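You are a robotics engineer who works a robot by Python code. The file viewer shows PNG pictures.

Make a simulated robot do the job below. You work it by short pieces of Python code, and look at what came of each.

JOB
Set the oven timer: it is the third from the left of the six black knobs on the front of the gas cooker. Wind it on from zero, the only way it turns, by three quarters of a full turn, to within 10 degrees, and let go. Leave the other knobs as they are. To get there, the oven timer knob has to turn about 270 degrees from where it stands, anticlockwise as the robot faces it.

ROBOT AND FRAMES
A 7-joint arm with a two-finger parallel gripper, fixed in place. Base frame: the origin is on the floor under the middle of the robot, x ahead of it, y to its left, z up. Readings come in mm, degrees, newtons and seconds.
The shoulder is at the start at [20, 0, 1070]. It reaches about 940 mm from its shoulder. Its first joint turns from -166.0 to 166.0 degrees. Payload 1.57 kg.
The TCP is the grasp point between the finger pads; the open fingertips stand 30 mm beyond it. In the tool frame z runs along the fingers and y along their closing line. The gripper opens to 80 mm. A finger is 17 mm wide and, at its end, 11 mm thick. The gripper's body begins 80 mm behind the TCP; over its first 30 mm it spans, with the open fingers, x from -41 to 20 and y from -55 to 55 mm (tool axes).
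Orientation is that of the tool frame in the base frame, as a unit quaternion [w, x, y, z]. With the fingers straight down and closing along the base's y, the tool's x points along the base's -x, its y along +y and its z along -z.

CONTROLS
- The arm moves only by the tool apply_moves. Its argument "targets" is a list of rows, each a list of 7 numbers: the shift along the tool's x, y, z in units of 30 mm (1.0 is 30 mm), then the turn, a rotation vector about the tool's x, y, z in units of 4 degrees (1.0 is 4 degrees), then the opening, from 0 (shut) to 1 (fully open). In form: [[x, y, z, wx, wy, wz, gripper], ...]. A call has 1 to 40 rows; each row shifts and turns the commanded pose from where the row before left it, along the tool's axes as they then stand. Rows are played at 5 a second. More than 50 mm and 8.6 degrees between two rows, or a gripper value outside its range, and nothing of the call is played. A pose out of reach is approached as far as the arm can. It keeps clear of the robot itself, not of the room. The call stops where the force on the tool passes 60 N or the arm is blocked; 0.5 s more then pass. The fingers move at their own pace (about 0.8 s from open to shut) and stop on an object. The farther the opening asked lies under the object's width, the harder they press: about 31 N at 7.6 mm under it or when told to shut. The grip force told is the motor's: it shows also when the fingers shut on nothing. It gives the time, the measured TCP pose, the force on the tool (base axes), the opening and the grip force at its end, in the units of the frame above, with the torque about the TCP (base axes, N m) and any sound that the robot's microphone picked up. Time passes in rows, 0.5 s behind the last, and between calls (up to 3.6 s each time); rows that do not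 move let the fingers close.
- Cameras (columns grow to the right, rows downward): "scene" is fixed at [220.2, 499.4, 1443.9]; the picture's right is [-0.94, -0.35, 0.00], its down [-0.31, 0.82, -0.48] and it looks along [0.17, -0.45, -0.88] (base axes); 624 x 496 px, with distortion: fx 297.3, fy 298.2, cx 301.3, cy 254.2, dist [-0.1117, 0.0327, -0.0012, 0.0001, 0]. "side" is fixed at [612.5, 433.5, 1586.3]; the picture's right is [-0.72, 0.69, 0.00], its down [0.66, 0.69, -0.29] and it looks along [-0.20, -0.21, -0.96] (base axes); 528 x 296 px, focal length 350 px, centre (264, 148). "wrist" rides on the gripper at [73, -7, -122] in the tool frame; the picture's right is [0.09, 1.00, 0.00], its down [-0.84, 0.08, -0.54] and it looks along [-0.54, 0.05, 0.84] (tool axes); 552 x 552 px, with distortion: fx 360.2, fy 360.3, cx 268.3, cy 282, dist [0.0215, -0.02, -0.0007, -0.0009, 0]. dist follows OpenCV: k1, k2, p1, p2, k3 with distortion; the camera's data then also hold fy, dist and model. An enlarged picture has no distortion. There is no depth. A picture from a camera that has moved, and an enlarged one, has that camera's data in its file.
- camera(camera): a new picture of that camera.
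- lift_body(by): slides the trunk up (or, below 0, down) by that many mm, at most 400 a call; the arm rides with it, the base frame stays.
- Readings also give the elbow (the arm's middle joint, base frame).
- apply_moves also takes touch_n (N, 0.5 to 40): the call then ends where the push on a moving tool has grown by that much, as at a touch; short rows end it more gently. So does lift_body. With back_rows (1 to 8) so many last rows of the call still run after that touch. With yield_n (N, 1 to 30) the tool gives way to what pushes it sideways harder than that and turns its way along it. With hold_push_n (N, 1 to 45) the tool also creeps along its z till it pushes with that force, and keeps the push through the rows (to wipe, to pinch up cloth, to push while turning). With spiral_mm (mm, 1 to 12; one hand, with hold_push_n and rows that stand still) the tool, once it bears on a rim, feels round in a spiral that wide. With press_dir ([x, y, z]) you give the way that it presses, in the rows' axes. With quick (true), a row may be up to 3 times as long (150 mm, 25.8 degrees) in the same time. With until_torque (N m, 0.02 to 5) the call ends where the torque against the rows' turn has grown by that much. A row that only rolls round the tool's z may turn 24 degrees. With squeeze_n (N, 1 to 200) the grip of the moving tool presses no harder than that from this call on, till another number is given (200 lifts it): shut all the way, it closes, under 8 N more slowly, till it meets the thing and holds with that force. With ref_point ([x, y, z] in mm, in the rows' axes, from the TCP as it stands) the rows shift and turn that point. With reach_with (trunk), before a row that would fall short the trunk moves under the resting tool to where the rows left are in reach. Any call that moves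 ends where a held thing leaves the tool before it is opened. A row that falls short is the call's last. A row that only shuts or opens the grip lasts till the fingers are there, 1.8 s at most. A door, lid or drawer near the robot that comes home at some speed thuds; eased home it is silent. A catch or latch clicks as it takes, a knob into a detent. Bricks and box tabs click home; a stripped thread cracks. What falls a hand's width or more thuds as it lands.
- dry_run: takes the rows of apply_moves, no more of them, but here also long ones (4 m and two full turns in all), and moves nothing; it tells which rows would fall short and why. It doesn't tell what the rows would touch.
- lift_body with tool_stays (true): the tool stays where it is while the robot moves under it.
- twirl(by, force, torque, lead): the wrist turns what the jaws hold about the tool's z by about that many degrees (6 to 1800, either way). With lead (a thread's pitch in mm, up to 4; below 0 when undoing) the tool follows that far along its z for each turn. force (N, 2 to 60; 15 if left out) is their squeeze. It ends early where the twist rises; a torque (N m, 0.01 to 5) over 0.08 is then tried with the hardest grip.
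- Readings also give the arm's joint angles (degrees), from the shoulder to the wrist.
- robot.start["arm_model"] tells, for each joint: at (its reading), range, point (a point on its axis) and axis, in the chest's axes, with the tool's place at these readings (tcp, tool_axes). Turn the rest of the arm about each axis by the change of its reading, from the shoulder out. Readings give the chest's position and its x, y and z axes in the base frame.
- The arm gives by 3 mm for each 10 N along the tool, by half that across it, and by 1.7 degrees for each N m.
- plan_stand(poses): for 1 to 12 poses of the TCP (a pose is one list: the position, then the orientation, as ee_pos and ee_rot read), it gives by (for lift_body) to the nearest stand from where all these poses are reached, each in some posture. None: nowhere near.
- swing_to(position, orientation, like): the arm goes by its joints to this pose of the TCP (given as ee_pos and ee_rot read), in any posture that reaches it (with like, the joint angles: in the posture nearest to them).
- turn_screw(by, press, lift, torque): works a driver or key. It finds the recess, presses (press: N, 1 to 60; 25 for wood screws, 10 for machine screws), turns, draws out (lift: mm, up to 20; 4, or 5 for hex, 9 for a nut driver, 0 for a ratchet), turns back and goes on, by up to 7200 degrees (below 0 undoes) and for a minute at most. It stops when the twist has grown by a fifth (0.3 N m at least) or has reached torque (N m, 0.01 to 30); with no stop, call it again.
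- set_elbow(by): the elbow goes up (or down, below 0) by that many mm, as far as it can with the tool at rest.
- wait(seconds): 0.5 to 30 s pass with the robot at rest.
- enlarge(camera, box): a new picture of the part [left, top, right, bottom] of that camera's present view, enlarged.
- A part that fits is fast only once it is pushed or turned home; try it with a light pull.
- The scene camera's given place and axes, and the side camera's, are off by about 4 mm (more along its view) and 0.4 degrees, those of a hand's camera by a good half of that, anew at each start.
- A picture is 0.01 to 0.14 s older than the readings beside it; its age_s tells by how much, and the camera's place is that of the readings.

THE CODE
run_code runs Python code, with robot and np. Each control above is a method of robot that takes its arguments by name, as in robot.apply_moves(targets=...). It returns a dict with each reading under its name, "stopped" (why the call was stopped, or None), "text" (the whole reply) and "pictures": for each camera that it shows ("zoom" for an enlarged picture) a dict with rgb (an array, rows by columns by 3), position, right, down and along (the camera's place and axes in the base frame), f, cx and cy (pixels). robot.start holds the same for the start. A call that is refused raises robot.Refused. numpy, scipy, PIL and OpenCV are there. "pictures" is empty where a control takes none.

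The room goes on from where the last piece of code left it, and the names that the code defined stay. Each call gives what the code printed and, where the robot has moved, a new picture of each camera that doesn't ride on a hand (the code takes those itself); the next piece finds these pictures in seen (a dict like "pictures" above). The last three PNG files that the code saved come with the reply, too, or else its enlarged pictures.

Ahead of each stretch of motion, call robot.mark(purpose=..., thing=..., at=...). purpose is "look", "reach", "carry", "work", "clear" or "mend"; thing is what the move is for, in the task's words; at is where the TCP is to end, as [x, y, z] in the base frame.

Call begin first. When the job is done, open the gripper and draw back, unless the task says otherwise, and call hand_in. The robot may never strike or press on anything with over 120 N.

Request:
begin()

```text
The code runs in /workdir/runs/start0.
time_s: 0.0
ee_pos: [468.0, 37.6, 985.4]
ee_rot: [0.0, 0.0, 1.0, 0.0]
force: [0.5, -0.8, 0.4]
moment: [0.03, 0.02, 0.0]
grip_width: 80.3
grasp_force: 0.1
joint angles: [-2.0, 19.2, 3.3, 109.1, -1.4, 51.8, 6.0]
elbow: [172.1, 7.3, 1397.9]
trunk travel left (down, up): [-85.0, 30.0]
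chest position: [0.4, -0.5, 1070.6]
chest axes: [[1.0, 0.0, 0.0], [0.0, 1.0, 0.0], [0.0, 0.0, 1.0]]
at 0 s; pictures: scene, side
```

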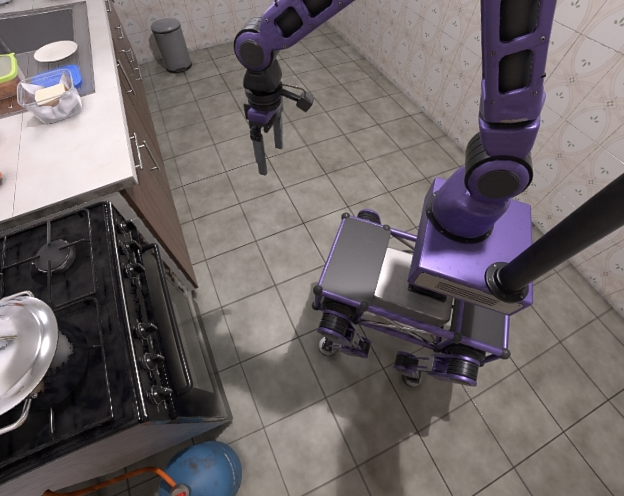

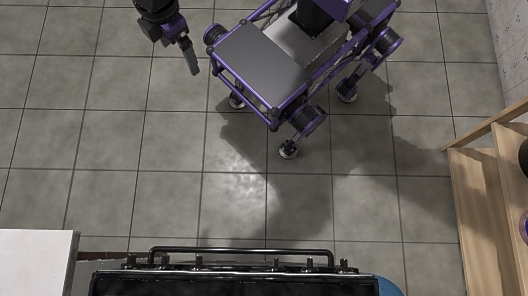

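```python
from PIL import Image
import cv2
print(robot.start.keys())
print(robot.start['arm_model'])
for k,v in robot.start['pictures'].items():
    print(k,{a:b for a,b in v.items() if a!='rgb'})
z1=robot.enlarge(camera='scene',box=[90,200,220,420])
z2=robot.enlarge(camera='side',box=[110,230,240,296])
z3=robot.enlarge(camera='side',box=[240,230,370,296])
for i,z in enumerate([z1,z2,z3]):
    p=z['pictures']['zoom'];print({a:b for a,b in p.items() if a!='rgb'},p['rgb'].shape)
    Image.fromarray(p['rgb']).save(f'z{i}.png')
```

```text
dict_keys(['stopped', 'text', 'time_s', 'ee_pos', 'ee_rot', 'force', 'moment', 'grip_width', 'grasp_force', 'joint angles', 'elbow', 'trunk travel left (down, up)', 'chest position', 'chest axes', 'pictures', 'arm_model'])
{'at': [-2.03, 19.17, 3.3, 109.09, -1.38, 51.78, 6.0], 'range': [[-164.0, 164.0], [-84.0, 118.0], [-147.0, 147.0], [2.0, 147.0], [-164.0, 164.0], [-115.0, 115.0], [-172.0, 172.0]], 'point': [[20.0, 0.0, -150.0], [20.0, 0.0, 0.0], [55.4, 1.3, 102.0], [172.0, 7.5, 328.2], [281.7, 18.1, 287.2], [467.7, 37.6, 140.0], [467.7, 37.6, 70.0]], 'axis': [[0.0, 0.0, -1.0], [-0.0354, 0.9994, 0.0], [0.3281, 0.0116, 0.9446], [-0.0896, 0.9958, 0.0189], [0.7813, 0.0821, -0.6187], [-0.1045, 0.9945, -0.0001], [0.0001, -0.0001, -1.0]], 'slides': [False, False, False, False, False, False, False], 'tcp': [467.7, 37.6, -85.0], 'tool_axes': [[-1.0, 0.0, -0.0001], [0.0, 1.0, -0.0001], [0.0001, -0.0001, -1.0]]}
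scene {'position': array([ 220.2,  499.4, 1443.9]), 'right': array([-0.9351, -0.3543,  0.    ]), 'down': array([-0.3101,  0.8187, -0.4833]), 'along': array([ 0.1712, -0.452 , -0.8755]), 'f': 297.3, 'cx': 301.3, 'cy': 254.2, 'fy': 298.2, 'dist': array([-1.117e-01,  3.270e-02, -1.200e-03,  1.000e-04,  0.000e+00]), 'model': 'radial', 'age_s': 0.029}
wrist {'position': array([ 394.5,   31.5, 1105.6]), 'right': array([-9.280e-02,  9.957e-01,  2.000e-04]), 'down': array([0.8357, 0.0778, 0.5437]), 'along': array([ 0.5414,  0.0506, -0.8393]), 'f': 360.2, 'cx': 268.3, 'cy': 282.0, 'fy': 360.3, 'dist': array([ 0.0215, -0.02  , -0.0007, -0.0009,  0.    ]), 'model': 'radial', 'age_s': 0.042}
side {'position': array([ 612.5,  433.5, 1586.3]), 'right': array([-0.7196,  0.6944,  0.    ]), 'down': array([ 0.6642,  0.6884, -0.2913]), 'along': array([-0.2023, -0.2097, -0.9566]), 'f': 349.7, 'cx': 264.0, 'cy': 148.0, 'age_s': 0.048}
{'position': array([ 220.2,  499.4, 1443.9]), 'right': array([-0.9351, -0.3543,  0.    ]), 'down': array([-0.3101,  0.8187, -0.4833]), 'along': array([ 0.1712, -0.452 , -0.8755]), 'f': 623.5, 'cx': 638.7, 'cy': 119.4, 'age_s': 0.029} (497, 624, 3)
{'position': array([ 612.5,  433.5, 1586.3]), 'right': array([-0.7196,  0.6944,  0.    ]), 'down': array([ 0.6642,  0.6884, -0.2913]), 'along': array([-0.2023, -0.2097, -0.9566]), 'f': 1420.4, 'cx': 625.5, 'cy': -305.1, 'age_s': 0.048} (296, 528, 3)
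{'position': array([ 612.5,  433.5, 1586.3]), 'right': array([-0.7196,  0.6944,  0.    ]), 'down': array([ 0.6642,  0.6884, -0.2913]), 'along': array([-0.2023, -0.2097, -0.9566]), 'f': 1420.4, 'cx': 97.5, 'cy': -305.1, 'age_s': 0.048} (296, 528, 3)
at 0 s; pictures: z0.png, z1.png, z2.png
```

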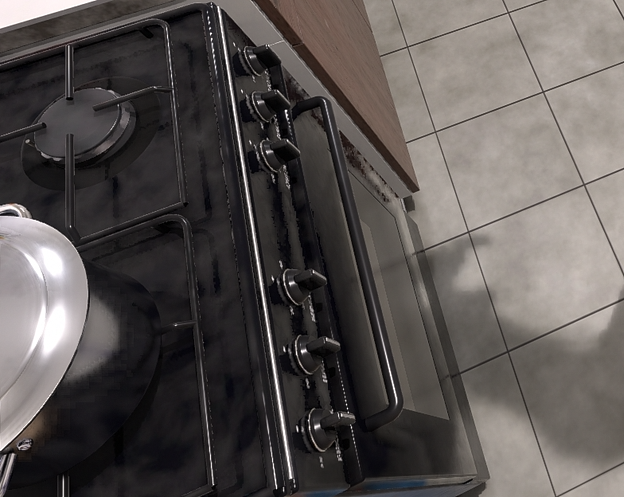

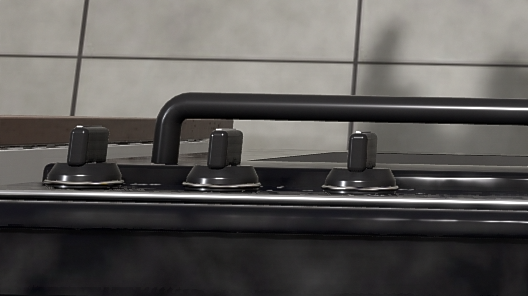

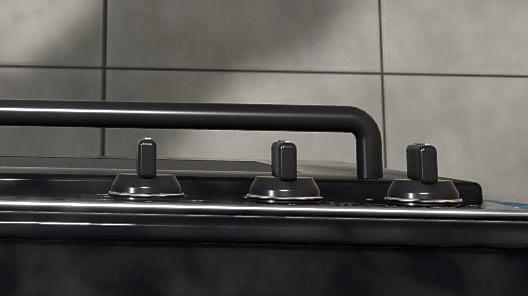

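```python
za=robot.enlarge(camera='scene',box=[100,310,204,410])['pictures']['zoom']
zb=robot.enlarge(camera='scene',box=[80,205,184,290])['pictures']['zoom']
zc=robot.enlarge(camera='side',box=[250,238,338,287])['pictures']['zoom']
for i,p in enumerate([za,zb,zc]):
    print({a:b for a,b in p.items() if a!='rgb'},p['rgb'].shape)
    im=(255*(p['rgb']/255.)**0.6).astype(np.uint8)
    Image.fromarray(im).resize((im.shape[1]*2,im.shape[0]*2),Image.LANCZOS).save(f'z{i}.png')
```

```text
{'position': array([ 220.2,  499.4, 1443.9]), 'right': array([-0.9351, -0.3543,  0.    ]), 'down': array([-0.3101,  0.8187, -0.4833]), 'along': array([ 0.1712, -0.452 , -0.8755]), 'f': 1327.7, 'cx': 1017.6, 'cy': -253.0, 'age_s': 0.029} (497, 624, 3)
{'position': array([ 220.2,  499.4, 1443.9]), 'right': array([-0.9351, -0.3543,  0.    ]), 'down': array([-0.3101,  0.8187, -0.4833]), 'along': array([ 0.1712, -0.452 , -0.8755]), 'f': 1602.1, 'cx': 1267.2, 'cy': 285.0, 'age_s': 0.029} (497, 624, 3)
{'position': array([ 612.5,  433.5, 1586.3]), 'right': array([-0.7196,  0.6944,  0.    ]), 'down': array([ 0.6642,  0.6884, -0.2913]), 'along': array([-0.2023, -0.2097, -0.9566]), 'f': 2098.3, 'cx': 84.0, 'cy': -539.0, 'age_s': 0.048} (296, 528, 3)
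at 0 s; pictures: z0.png, z1.png, z2.png
```

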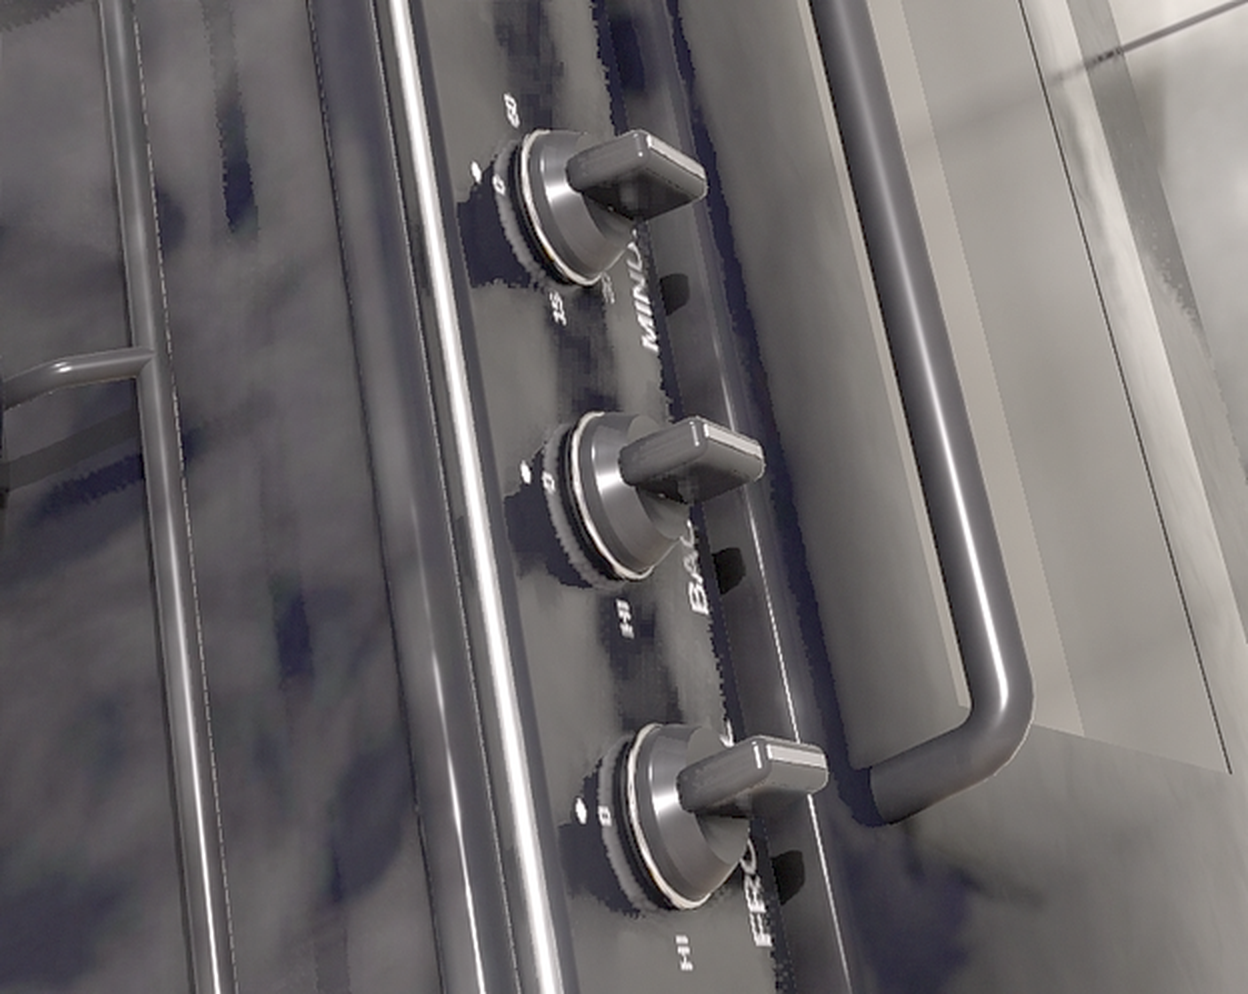

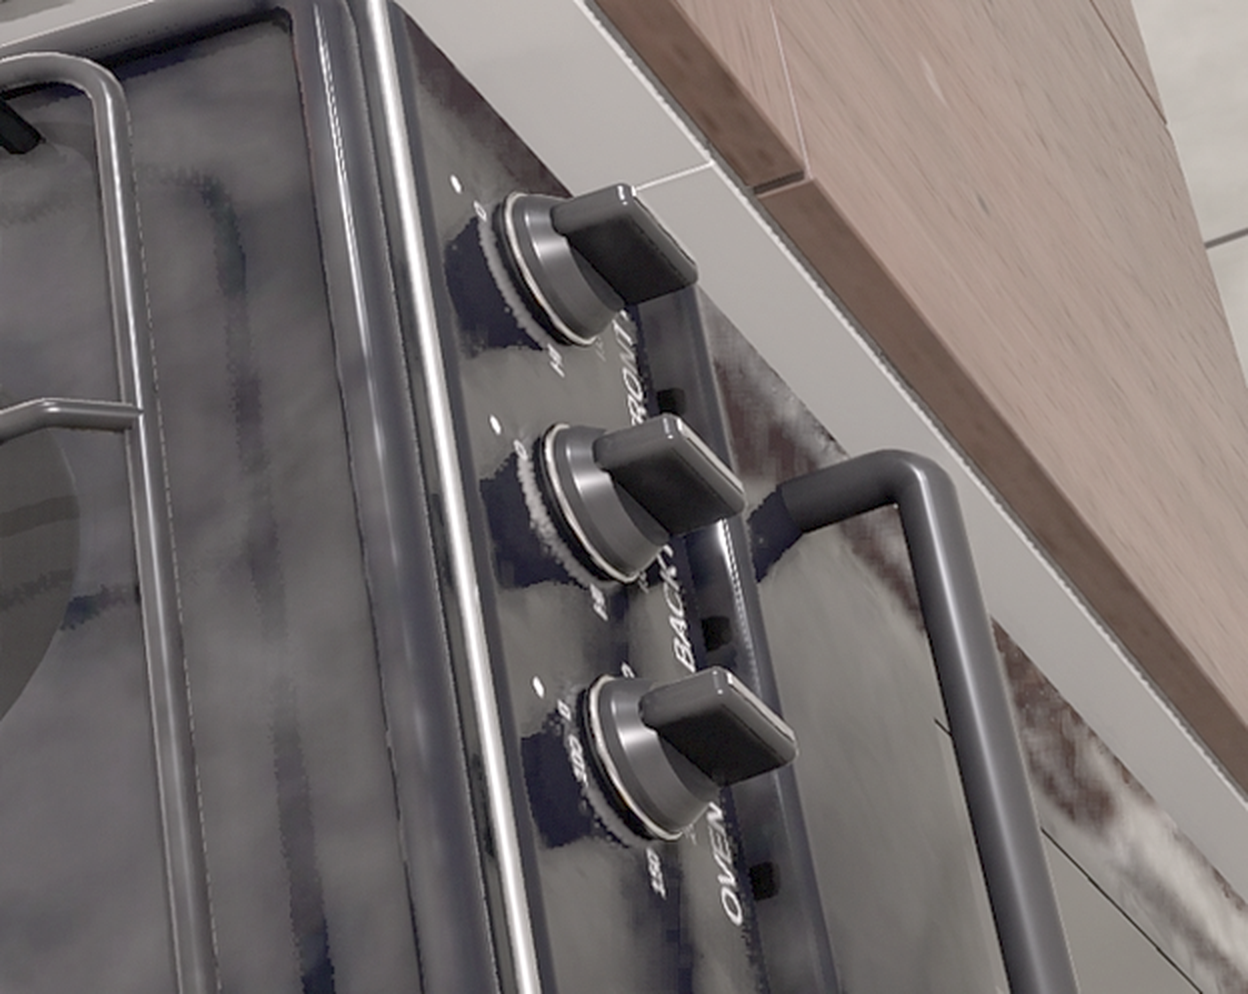

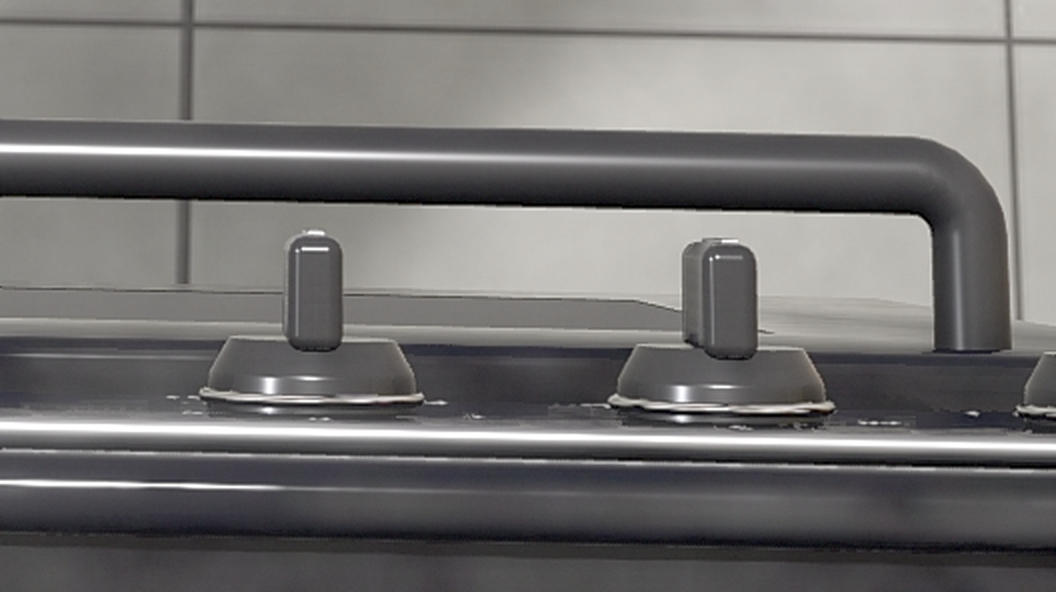

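```python
np.set_printoptions(precision=2,suppress=True)
from scipy.spatial.transform import Rotation as Rot
def ray(p,u,v,s=1):
    u=(u+.5)/s-.5; v=(v+.5)/s-.5
    if 'dist' in p:
        K=np.array([[p['f'],0,p['cx']],[0,p['fy'],p['cy']],[0,0,1]])
        x,y=cv2.undistortPoints(np.array([[[u,v]]],float),K,p['dist'])[0,0]
    else: x,y=(u-p['cx'])/p['f'],(v-p['cy'])/p['f']
    d=p['along']+x*p['right']+y*p['down']
    return p['position'],d/np.linalg.norm(d)
def tri(*rs):
    A=sum(np.eye(3)-np.outer(d,d) for o,d in rs); b=sum((np.eye(3)-np.outer(d,d))@o for o,d in rs)
    X=np.linalg.solve(A,b)
    return X,[round(float(np.linalg.norm(np.cross(X-o,d))),1) for o,d in rs]
def proj(p,X):
    d=np.asarray(X)-p['position']; c=np.array([d@p['right'],d@p['down'],d@p['along']])
    if 'dist' in p:
        K=np.array([[p['f'],0,p['cx']],[0,p['fy'],p['cy']],[0,0,1]])
        return cv2.projectPoints(c[None],np.zeros(3),np.zeros(3),K,p['dist'])[0][0,0]
    return np.array([p['cx']+p['f']*c[0]/c[2],p['cy']+p['f']*c[1]/c[2]])
s2=z2['pictures']['zoom'];s3=z3['pictures']['zoom']
K=[tri(ray(za,762,745,2),ray(s3,428,147)),
tri(ray(za,699,424,2),ray(zc,730,247,2)),
tri(ray(za,642,137,2),ray(zc,315,238,2)),
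tri(ray(zb,720,673,2),ray(s2,358,134)),
tri(ray(zb,673,420,2),ray(s2,218,131)),
tri(ray(zb,625,188,2),ray(s2,78,128))]
for k in K: print(k)
P=np.array([k[0] for k in K]); d=P[0]-P[-1]; print(d, np.degrees(np.arctan2(d[1],d[0])))
print('handle L',tri(ray(za,1003,720,2),ray(zc,955,185,2)),'R',tri(ray(zb,920,478,2),ray(s2,175,110)))
print('handle foot',tri(ray(za,872,795,2),ray(zc,972,350,2)))
print('dot3',tri(ray(za,476,171,2),ray(zc,320,420,2)),'dot2',tri(ray(za,526,471,2),ray(zc,740,428,2)))
```

```text
(array([494.58, 560.04, 805.25]), [0.7, 0.7])
(array([546.2 , 507.81, 805.57]), [0.5, 0.5])
(array([598.14, 455.88, 804.95]), [0.2, 0.2])
(array([715.94, 338.02, 804.66]), [0.1, 0.1])
(array([768.35, 285.49, 802.79]), [0.0, 0.0])
(array([820.73, 233.38, 802.39]), [0.4, 0.4])
[-326.15  326.66    2.87] 134.95575217793626
handle L (array([493.1 , 544.03, 678.78]), [0.3, 0.3]) R (array([806.32, 232.06, 668.72]), [0.1, 0.1])
handle foot (array([514.65, 569.79, 680.26]), [1.2, 1.2])
dot3 (array([618.79, 477.42, 823.36]), [0.0, 0.0]) dot2 (array([567.87, 528.85, 821.88]), [0.4, 0.4])
at 0 s; pictures: none, as the robot has not moved
```

```python
n=np.array([1,1,0])/2**.5; L=np.array([-1,1,0])/2**.5; U=np.array([0,0,1.])
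def onplane(r,nrm,c):
    o,d=r; return o+d*(c-o@nrm)/(d@nrm)
def nlu(X): return np.array([X@n,X@L,X[2]])
print([nlu(p) for p in P])
for uv in [(648,139),(703,178)]:
    print(nlu(onplane(ray(za,*uv,2),n,746.3)), nlu(onplane(ray(za,*uv,2),L,-100.6)))
am=robot.start['arm_model']
q0=np.array(am['at']);pts=np.array(am['point']);axs=np.array(am['axis']);axs/=np.linalg.norm(axs,axis=1)[:,None]
rng=np.array(am['range']);chest=np.array(robot.start['chest position'])
def fk(q,chest=chest):
    R=np.eye(3);t=np.zeros(3);J=[]
    for i in range(7):
        J.append(R@pts[i]+t+chest)
        Ri=Rot.from_rotvec(axs[i]*np.radians(q[i]-q0[i])).as_matrix()
        t=R@(pts[i]-Ri@pts[i])+t;R=R@Ri
    return R@np.array(am['tcp'])+t+chest,R@np.array(am['tool_axes']).T,np.array(J)
from scipy.optimize import least_squares
def ik(p,R,qi,q3):
    def f(q):
        a,b,_=fk(q); return np.r_[a-p,5*np.degrees(Rot.from_matrix(b@R.T).as_rotvec()),q[2]-q3]
    s=least_squares(f,qi); return s.x,s.cost
Rup=np.c_[U,np.cross(n,U),n]
C=746*n-100.6*L+788*U
for q3 in [-60,-45,-30,-15,0,15,30,45,60]:
    q,c=ik(C-14*n,Rup,np.array([-35,80,q3,70,0,-65,170.]),q3); print(q,round(c,3),fk(q)[2][3])
def quat(R):
    x,y,z,w=Rot.from_matrix(R).as_quat(); return [w,x,y,z]
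def Rq(q): return Rot.from_quat([q[1],q[2],q[3],q[0]]).as_matrix()
print(robot.plan_stand(poses=[list(C-14*n)+quat(Rup),list(C-90*n)+quat(Rup)])['text'])
w=robot.camera(camera='wrist')['pictures']['wrist'];Image.fromarray(w['rgb']).save('w.png')
g=robot.enlarge(camera='scene',box=[210,60,340,185])['pictures']['zoom'];Image.fromarray(g['rgb']).save('g.png')
```

```text
[array([745.73,  46.29, 805.25]), array([745.29, -27.15, 805.57]), array([ 745.3 , -100.59,  804.95]), array([ 745.26, -267.23,  804.66]), array([ 745.18, -341.43,  802.79]), array([ 745.37, -415.32,  802.39])]
[ 746.3  -102.7   798.35] [ 744.64 -100.6   802.86]
[ 746.3  -100.64  768.59] [ 746.26 -100.6   768.69]
[-76.36 103.07 -60.    84.32  28.33 -64.23 235.74] 0.0 [132.49 328.93 971.68]
[-67.69  91.82 -45.    84.32  18.19 -69.99 221.26] 0.0 [ 180.26  321.92 1033.73]
[-57.5   83.97 -30.    84.32   8.18 -73.01 207.73] 0.0 [ 229.7   294.49 1077.37]
[-46.49  79.44 -15.    84.32  -1.33 -73.74 195.12] 0.0 [ 275.17  254.38 1102.34]
[-35.13  77.97  -0.    84.33 -10.35 -72.56 183.14] 0.0 [ 314.45  206.44 1110.4 ]
[-23.77  79.44  15.    84.33 -19.02 -69.63 171.35] 0.0 [ 346.31  153.28 1102.38]
[-12.76  83.96  30.    84.33 -27.46 -64.83 159.29] 0.0 [ 368.73   96.94 1077.45]
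[ -2.57  91.8   45.    84.34 -35.62 -57.9  146.5 ] 0.0 [ 377.88   41.12 1033.84]
[  6.1  103.05  60.    84.34 -42.98 -48.65 132.48] 0.0 [368.37  -6.26 971.81]
by: 0.0
at 0 s; pictures: scene, side, w.png, g.png
```

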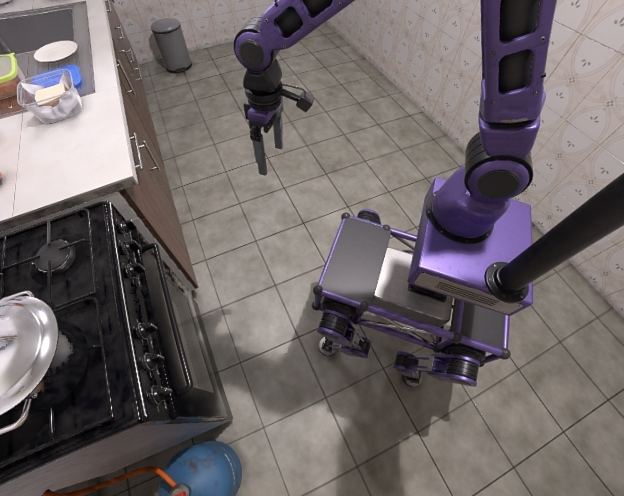

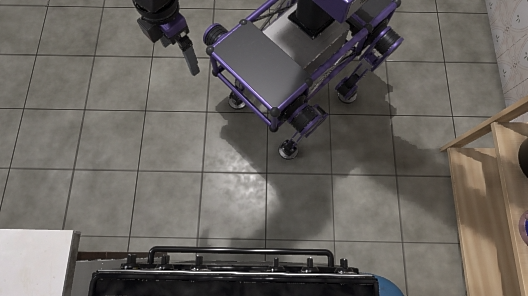

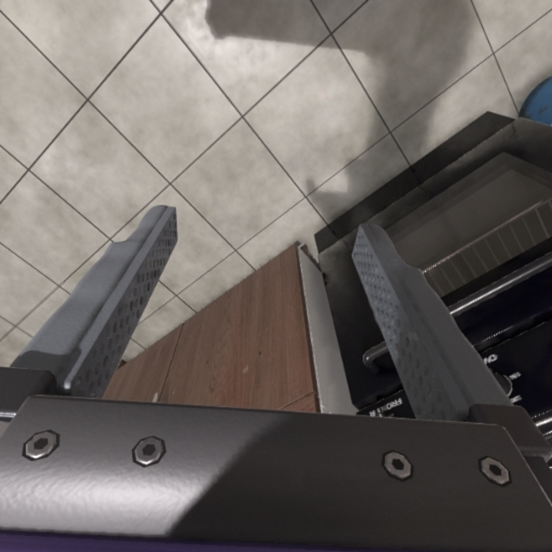

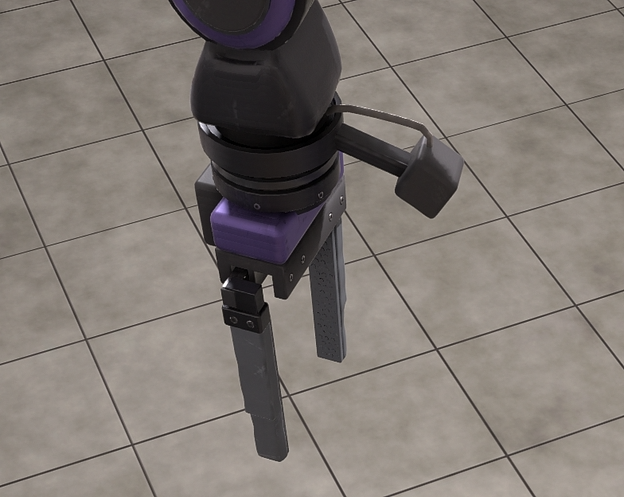

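```python
C=746*n-100.6*L+785.5*U
pre=C-72*n
qp,c=ik(pre,Rup,np.array([-13,80,30,90,-27,-65,160.]),30);print(qp,c,pre)
for s in np.linspace(0,1,11):
    q=q0+s*(qp-q0);p,R,J=fk(q)
    print(round(s,1),'tip',nlu(p+30*R[:,2]),'cam',nlu(p+R@[73,-7,-122]),'wrist',J[5],'elbow',J[3],'dev',round(np.linalg.norm(np.cross(p-pre,(pre-fk(q0)[0])/np.linalg.norm(pre-fk(q0)[0])))))
```

```text
[ -7.9   82.31  30.    96.38 -29.49 -72.31 155.63] 9.74347053151405e-26 [547.72 405.46 785.5 ]
0.0 tip [ 357.23 -304.77  955.6 ] cam [ 300.66 -258.08 1107.59] wrist [ 468.1   37.1 1210.6] elbow [ 172.4    7.  1398.8] dev 0
0.1 tip [ 410.46 -319.51  914.35] cam [ 347.7  -251.83 1055.64] wrist [ 483.06   60.17 1167.16] elbow [ 207.25   11.83 1380.13] dev 43
0.2 tip [ 465.22 -322.62  876.24] cam [ 395.55 -240.62 1006.26] wrist [ 492.61   83.31 1122.33] elbow [ 239.7    17.24 1357.78] dev 75
0.3 tip [ 519.31 -313.91  842.34] cam [ 442.6  -223.89  962.73] wrist [ 496.71  106.31 1076.77] elbow [ 269.35   23.12 1332.02] dev 96
0.4 tip [ 570.3  -294.32  813.88] cam [ 486.43 -202.06  927.63] wrist [ 495.42  128.93 1031.13] elbow [ 295.86   29.36 1303.2 ] dev 106
0.5 tip [ 615.79 -265.81  792.01] cam [ 524.12 -176.87  902.31] wrist [488.91 150.98 985.99] elbow [ 318.94   35.84 1271.68] dev 105
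0.6 tip [ 653.68 -231.28  777.52] cam [ 552.83 -151.08  886.52] wrist [477.4  172.25 941.93] elbow [ 338.31   42.43 1237.84] dev 94
0.7 tip [ 682.33 -194.13  770.61] cam [ 570.42 -127.92  878.19] wrist [461.23 192.57 899.45] elbow [ 353.77   48.98 1202.1 ] dev 75
0.8 tip [ 700.61 -157.94  770.68] cam [ 575.81 -110.08  873.72] wrist [440.75 211.79 858.98] elbow [ 365.17   55.35 1164.89] dev 51
0.9 tip [ 707.91 -125.94  776.35] cam [569.21 -98.85 868.62] wrist [416.4  229.75 820.9 ] elbow [ 372.4    61.41 1126.65] dev 26
1.0 tip [ 704.  -100.6  785.5] cam [552.  -93.6 858.5] wrist [388.62 246.36 785.49] elbow [ 375.4    67.   1087.85] dev 0
at 0 s; pictures: none, as the robot has not moved
```

```python
pre=C-85*n
qp,c=ik(pre,Rup,qp,30)
robot.mark(purpose='reach',thing='oven timer knob',at=list(map(float,C-14*n)))
r=robot.swing_to(position=list(map(float,pre)),orientation=list(map(float,quat(Rup))),like=list(map(float,qp)))
print(r['text'])
w1=robot.camera(camera='wrist')['pictures']['wrist'];Image.fromarray(w1['rgb']).save('w.png')
u,v=proj(w1,C+12*n);print(u,v)
wz=robot.enlarge(camera='wrist',box=[int(u-75),int(v-75),int(u+75),int(v+75)])['pictures']['zoom']
def save(p,name,s=2,g=.6):
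    im=(255*(p['rgb']/255.)**g).astype(np.uint8)
    Image.fromarray(im).resize((im.shape[1]*s,im.shape[0]*s),Image.LANCZOS).save(name)
save(wz,'wz.png')
```

```text
time_s: 3.5
ee_pos: [537.9, 396.1, 785.3]
ee_rot: [-0.274, 0.651, 0.269, 0.654]
force: [-0.7, -0.8, -0.1]
moment: [-0.05, 0.0, 0.02]
grip_width: 80.3
grasp_force: 0.1
joint angles: [-6.5, 82.2, 30.2, 98.9, -30.5, -74.0, 154.9]
elbow: [379.3, 57.6, 1086.5]
trunk travel left (down, up): [-85.0, 30.0]
chest position: [-0.9, 0.7, 1069.6]
chest axes: [[1.0, 0.0, -0.0001], [0.0, 1.0, -0.0001], [0.0001, 0.0001, 1.0]]
269.0849162690243 188.5728022495796
at 4 s; pictures: scene, side, w.png, wz.png
```

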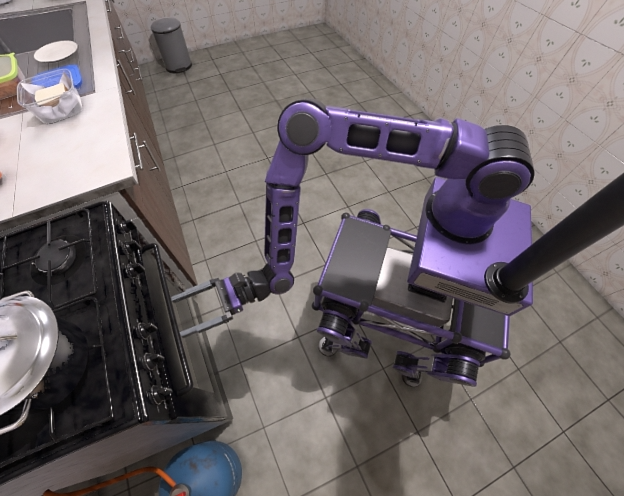

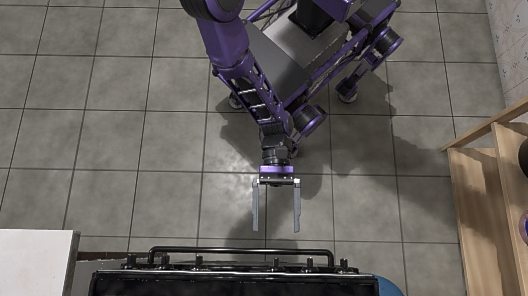

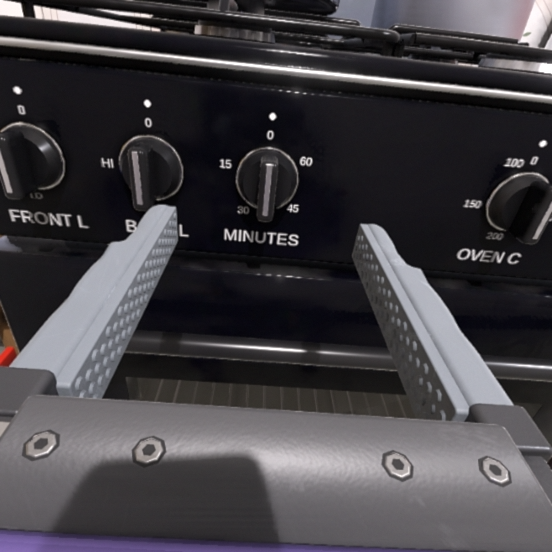

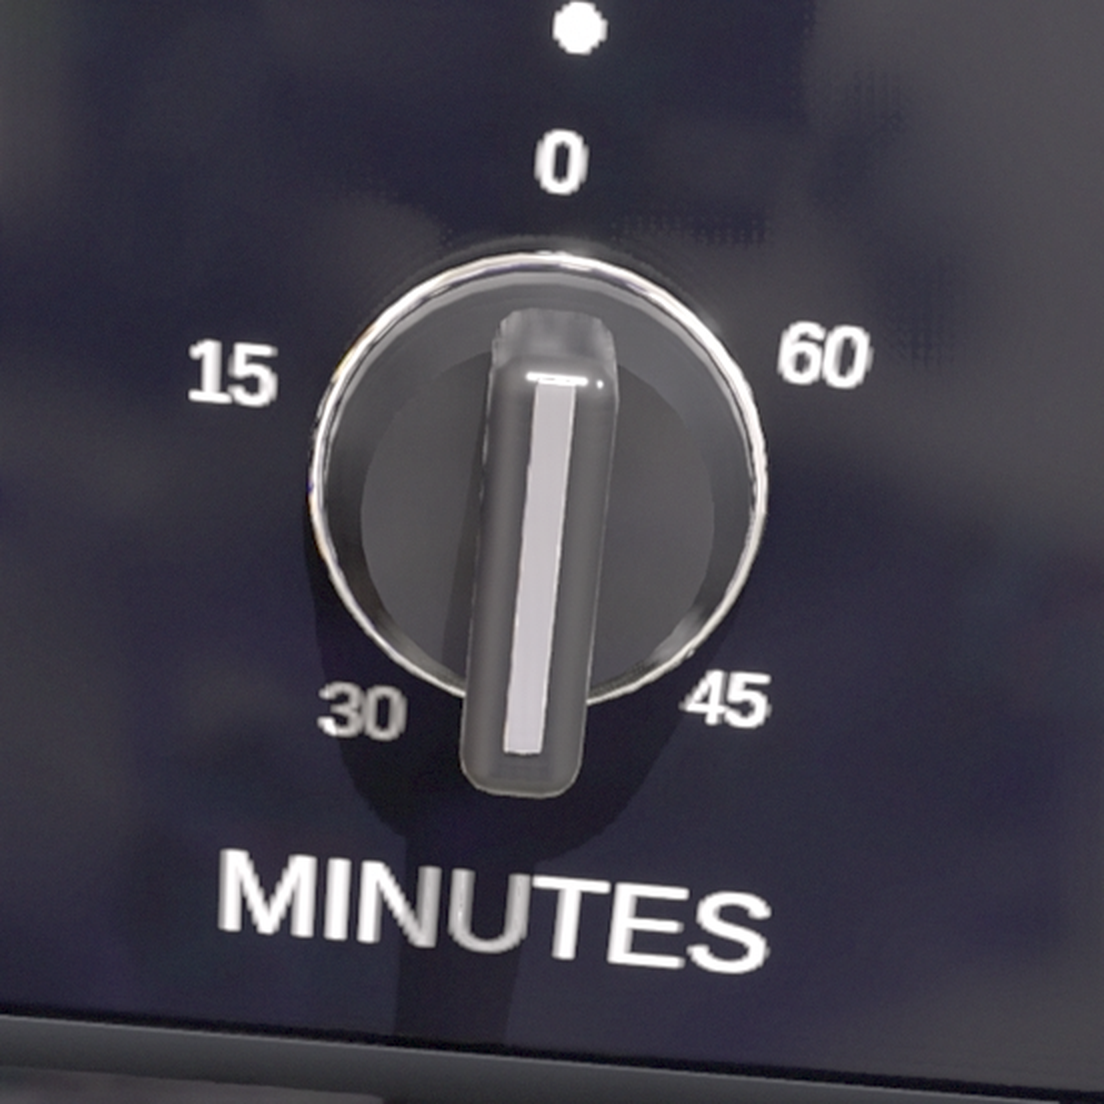

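```python
p=np.array(r['ee_pos']);R=Rq(r['ee_rot']);print('tcp',nlu(p),'z',nlu(R[:,2])*57.3,'x',nlu(R[:,0])*57.3)
for nm,rs in [('dot',[ray(wz,579,27,2),ray(za,476,171,2)]),('0',[ray(wz,561,162,2),ray(za,499,186,2)]),('15',[ray(wz,233,373,2),ray(za,558,309,2)]),('60',[ray(wz,825,356,2),ray(za,511,110,2)]),
  ('stripe top',[ray(wz,556,381,2),ray(za,650,140,2),ray(zc,314,234,2)]),('stripe bot',[ray(wz,522,752,2),ray(za,702,177,2),ray(zc,312,231,2)])]:
    X,e=tri(*rs);print(nm,nlu(X),e)
for uv in [(556,381),(522,752)]: print(nlu(onplane(ray(wz,*uv,2),n,745.5)))
ring=[(540,258),(315,480),(762,480),(380,640),(690,652),(375,330),(700,325),(620,695),(440,685)]
for nn in [772,775,778]:
    Q=np.array([nlu(onplane(ray(wz,*uv,2),n,nn))[1:] for uv in ring])
    s=least_squares(lambda a:np.linalg.norm(Q-a[:2],axis=1)-a[2],[-100,785,20]);print(nn,s.x,s.fun)
sz=robot.enlarge(camera='side',box=[215,210,340,280])['pictures']['zoom']
cz=robot.enlarge(camera='scene',box=[115,275,219,358])['pictures']['zoom']
for pic,nm in [(sz,'sz'),(cz,'cz'),(w1,'w')]:
    im=(255*(pic['rgb']/255.)**.6).astype(np.uint8); im=cv2.resize(im,None,fx=2,fy=2,interpolation=cv2.INTER_CUBIC)
    for y in [-51,-40,40,51]:
        for x in [-8.5,8.5]:
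            uv=(proj(pic,p+R@[x,y,30])+.5)*2-.5; cv2.circle(im,tuple(int(round(a)) for a in uv),2,(255,0,0),-1)
    Image.fromarray(im).save(nm+'.png')
```

```text
tcp [ 660.44 -100.27  785.3 ] z [57.3   0.18  0.38] x [-0.38 -0.28 57.3 ]
dot [774.76 -99.4  824.22] [0.1, 0.1]
0 [774.93 -98.76 813.61] [0.0, 0.0]
15 [774.93 -71.9  793.79] [0.2, 0.2]
60 [ 775.21 -123.25  799.69] [0.1, 0.1]
stripe top [744.51 -99.93 803.24] [0.7, 0.4, 0.7]
stripe bot [744.76 -99.4  772.91] [0.3, 0.4, 0.6]
[745.5  -99.22 803.11]
[745.5  -99.17 772.69]
772 [-99.41 786.37  19.98] [ 0.1  -0.05 -0.26 -0.11  0.07  0.02  0.06  0.15  0.02]
775 [-99.49 785.47  20.24] [ 0.1  -0.05 -0.27 -0.12  0.08  0.02  0.07  0.15  0.02]
778 [-99.56 784.57  20.49] [ 0.1  -0.05 -0.27 -0.12  0.08  0.02  0.07  0.15  0.03]
at 4 s; pictures: sz.png, cz.png, w.png
```

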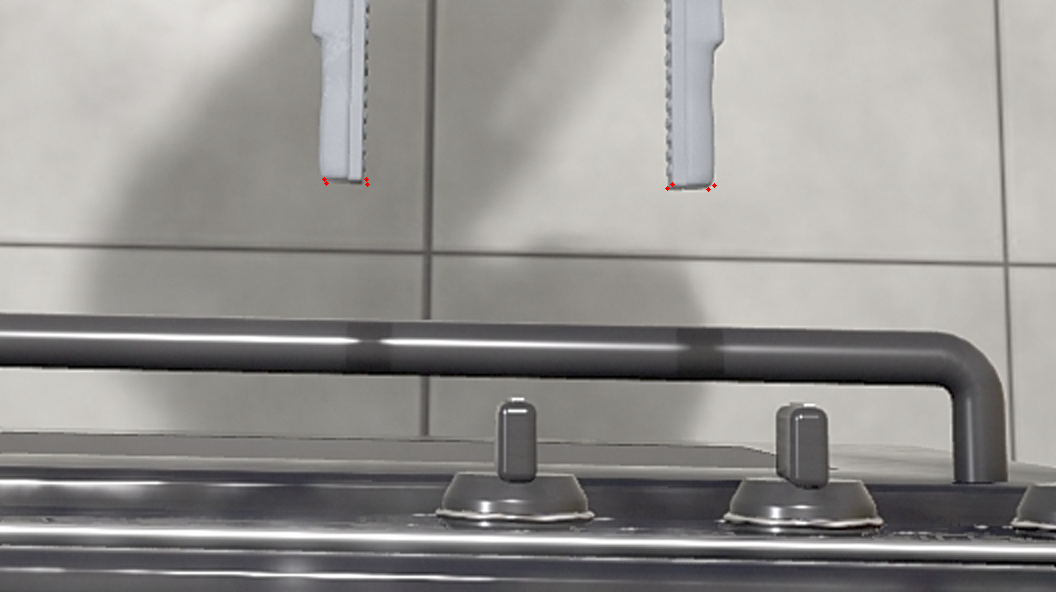

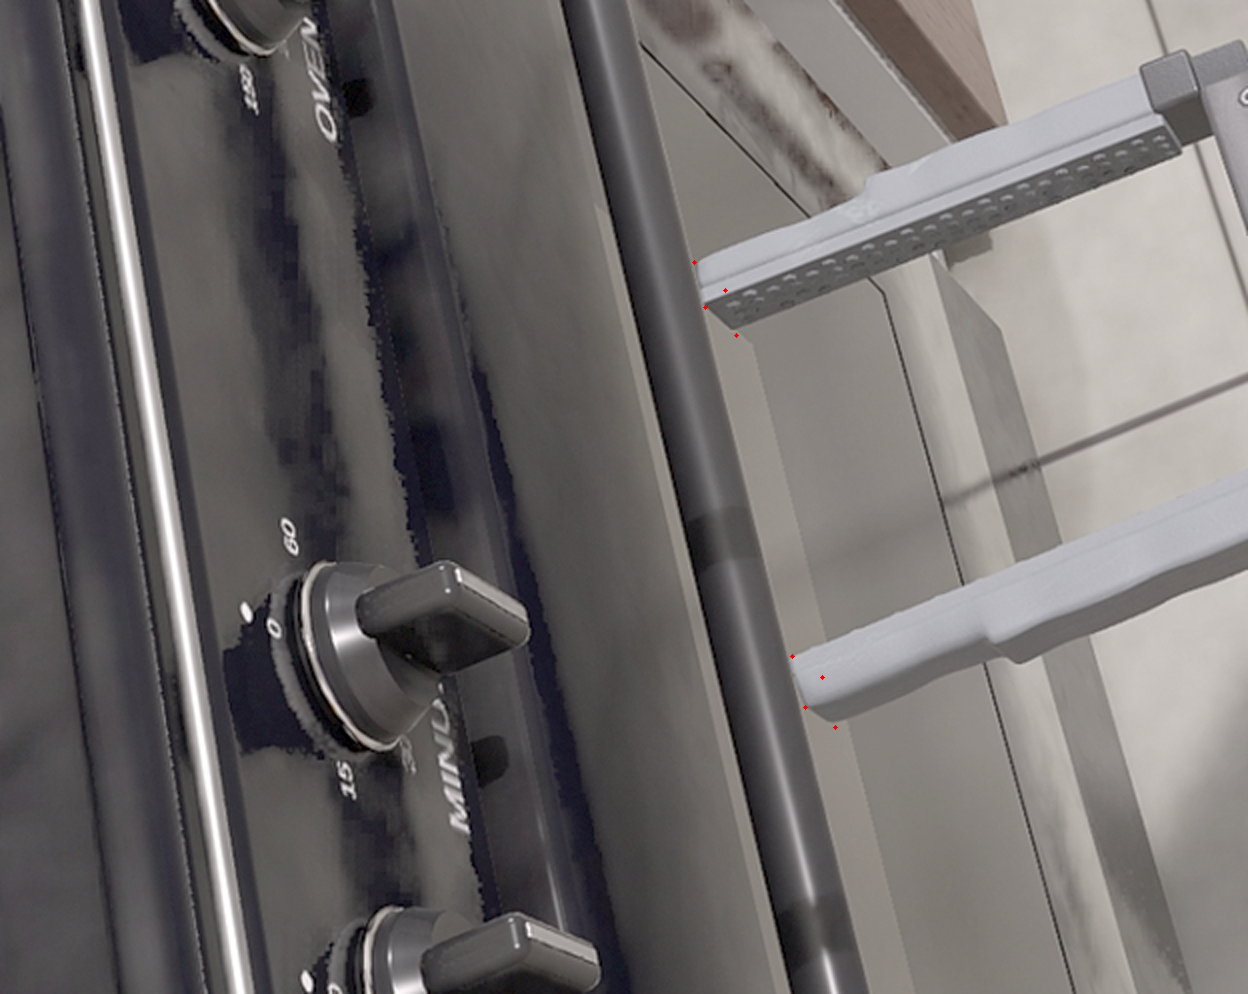

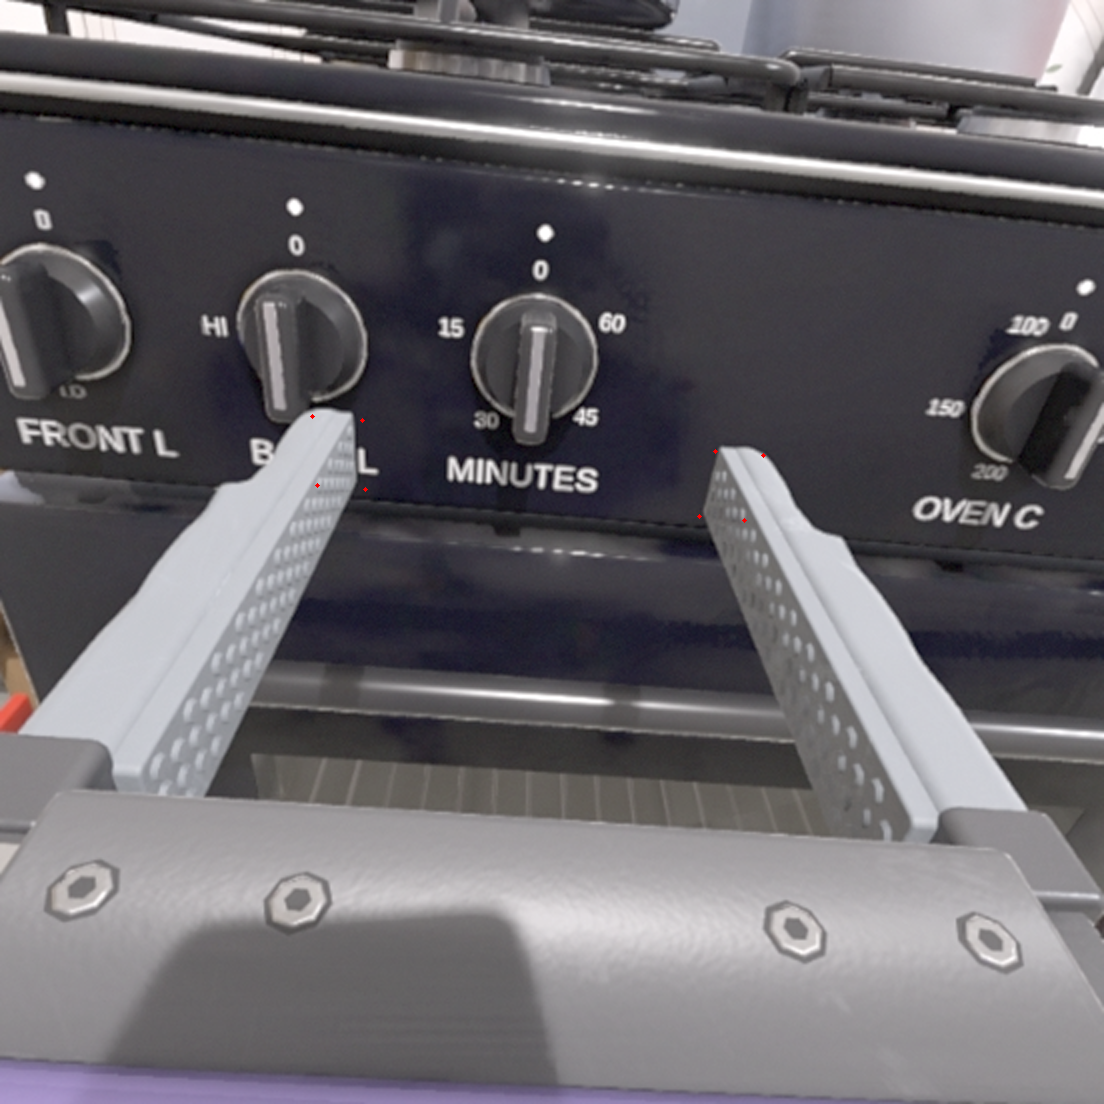

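```python
print('skirt top',nlu(onplane(ray(sz,570,474,2),U,786)),'fin front',nlu(onplane(ray(sz,517,400,2),U,786)),'tip',nlu(onplane(ray(sz,516,186,2),U,786)))
C=745*n-99.6*L+785.3*U
G=C-15*n
def rows_to(p,R,p1,R1,fr,grips):
    rv=Rot.from_matrix(R.T@R1).as_rotvec();rows=[];pp,Rp=p,R
    for s,g in zip(fr,grips):
        pn=p+s*(p1-p);Rn=R@Rot.from_rotvec(rv*s).as_matrix()
        rows.append([*map(float,Rp.T@(pn-pp)/30),*map(float,np.degrees(Rot.from_matrix(Rp.T@Rn).as_rotvec())/4),float(g)]);pp,Rp=pn,Rn
    return rows
app=rows_to(p,R,G,Rup,[.12,.32,.54,.73,.87,.96,1],[.8,.6,.42,.32,.32,.32,.32])
print(np.array(app))
turn=[[0,0,0,0,0,-4.5,0]]*15
print(robot.dry_run(targets=app+[[0]*7]+turn)['text'])
```

```text
skirt top [762.74 -86.24 786.  ] fin front [744.85 -99.99 786.  ] tip [ 690.95 -100.67  786.  ]
[[-0.   -0.    0.28 -0.01 -0.01 -0.01  0.8 ]
 [-0.   -0.    0.46 -0.01 -0.02 -0.01  0.6 ]
 [-0.   -0.    0.51 -0.01 -0.02 -0.02  0.42]
 [-0.   -0.    0.44 -0.01 -0.02 -0.01  0.32]
 [-0.   -0.    0.32 -0.01 -0.01 -0.01  0.32]
 [-0.   -0.    0.21 -0.   -0.01 -0.01  0.32]
 [-0.   -0.    0.09 -0.   -0.   -0.    0.32]]
every row is in reach
at 4 s; pictures: scene, side
```

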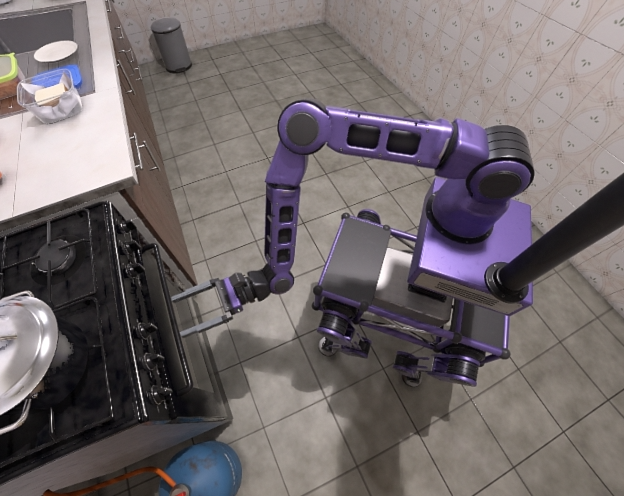

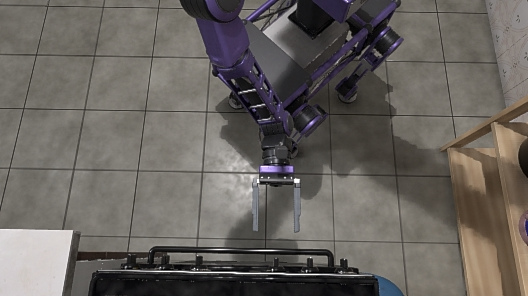

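```python
G=C-16*n
app=rows_to(pre,Rup,G,Rup,[.12,.32,.54,.73,.87,.96,1],[.8,.6,.42,.3,.3,.3,.3])
robot.mark(purpose='reach',thing='oven timer knob',at=list(map(float,G)))
r=robot.apply_moves(targets=app);print(r['text'])
def st(r):
    p=np.array(r['ee_pos']);R=Rq(r['ee_rot']);x=nlu(R[:,0])
    print('tcp',nlu(p),'z',nlu(R[:,2])*57.3,'roll ccw',np.degrees(np.arctan2(x[1],x[2]))%360,'F',nlu(np.array(r['force'])),'M',nlu(np.array(r['moment'])));return p,R
p,R=st(r)
w2=robot.camera(camera='wrist')['pictures']['wrist']
u,v=proj(w2,C+12*n)
wz2=robot.enlarge(camera='wrist',box=[int(u-100),int(v-100),int(u+100),int(v+100)])['pictures']['zoom'];save(wz2,'wz.png')
sz=robot.enlarge(camera='side',box=[232,232,320,281])['pictures']['zoom'];save(sz,'sz.png')
cz=robot.enlarge(camera='scene',box=[105,285,209,368])['pictures']['zoom'];save(cz,'cz.png')
```

```text
time_s: 5.3
ee_pos: [585.5, 445.4, 785.3]
ee_rot: [-0.269, 0.654, 0.271, 0.653]
force: [0.4, 0.6, -0.1]
moment: [-0.01, -0.05, -0.04]
grip_width: 24.3
grasp_force: 0.1
joint angles: [-10.8, 85.1, 32.4, 84.8, -29.0, -64.1, 157.0]
elbow: [371.4, 88.8, 1070.5]
joints allow a turn about the tool's z of: [50.0, -360.0]
trunk travel left (down, up): [-85.0, 30.0]
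chest position: [-1.0, 0.7, 1069.6]
chest axes: [[1.0, 0.0, 0.0], [0.0, 1.0, 0.0], [0.0, 0.0, 1.0]]
tcp [728.96 -99.07 785.3 ] z [57.3  -0.1  -0.14] roll ccw 0.11859424458137557 F [ 0.71  0.14 -0.1 ] M [-0.04 -0.03 -0.04]
at 5 s; pictures: scene, side, wz.png, sz.png, cz.png
```

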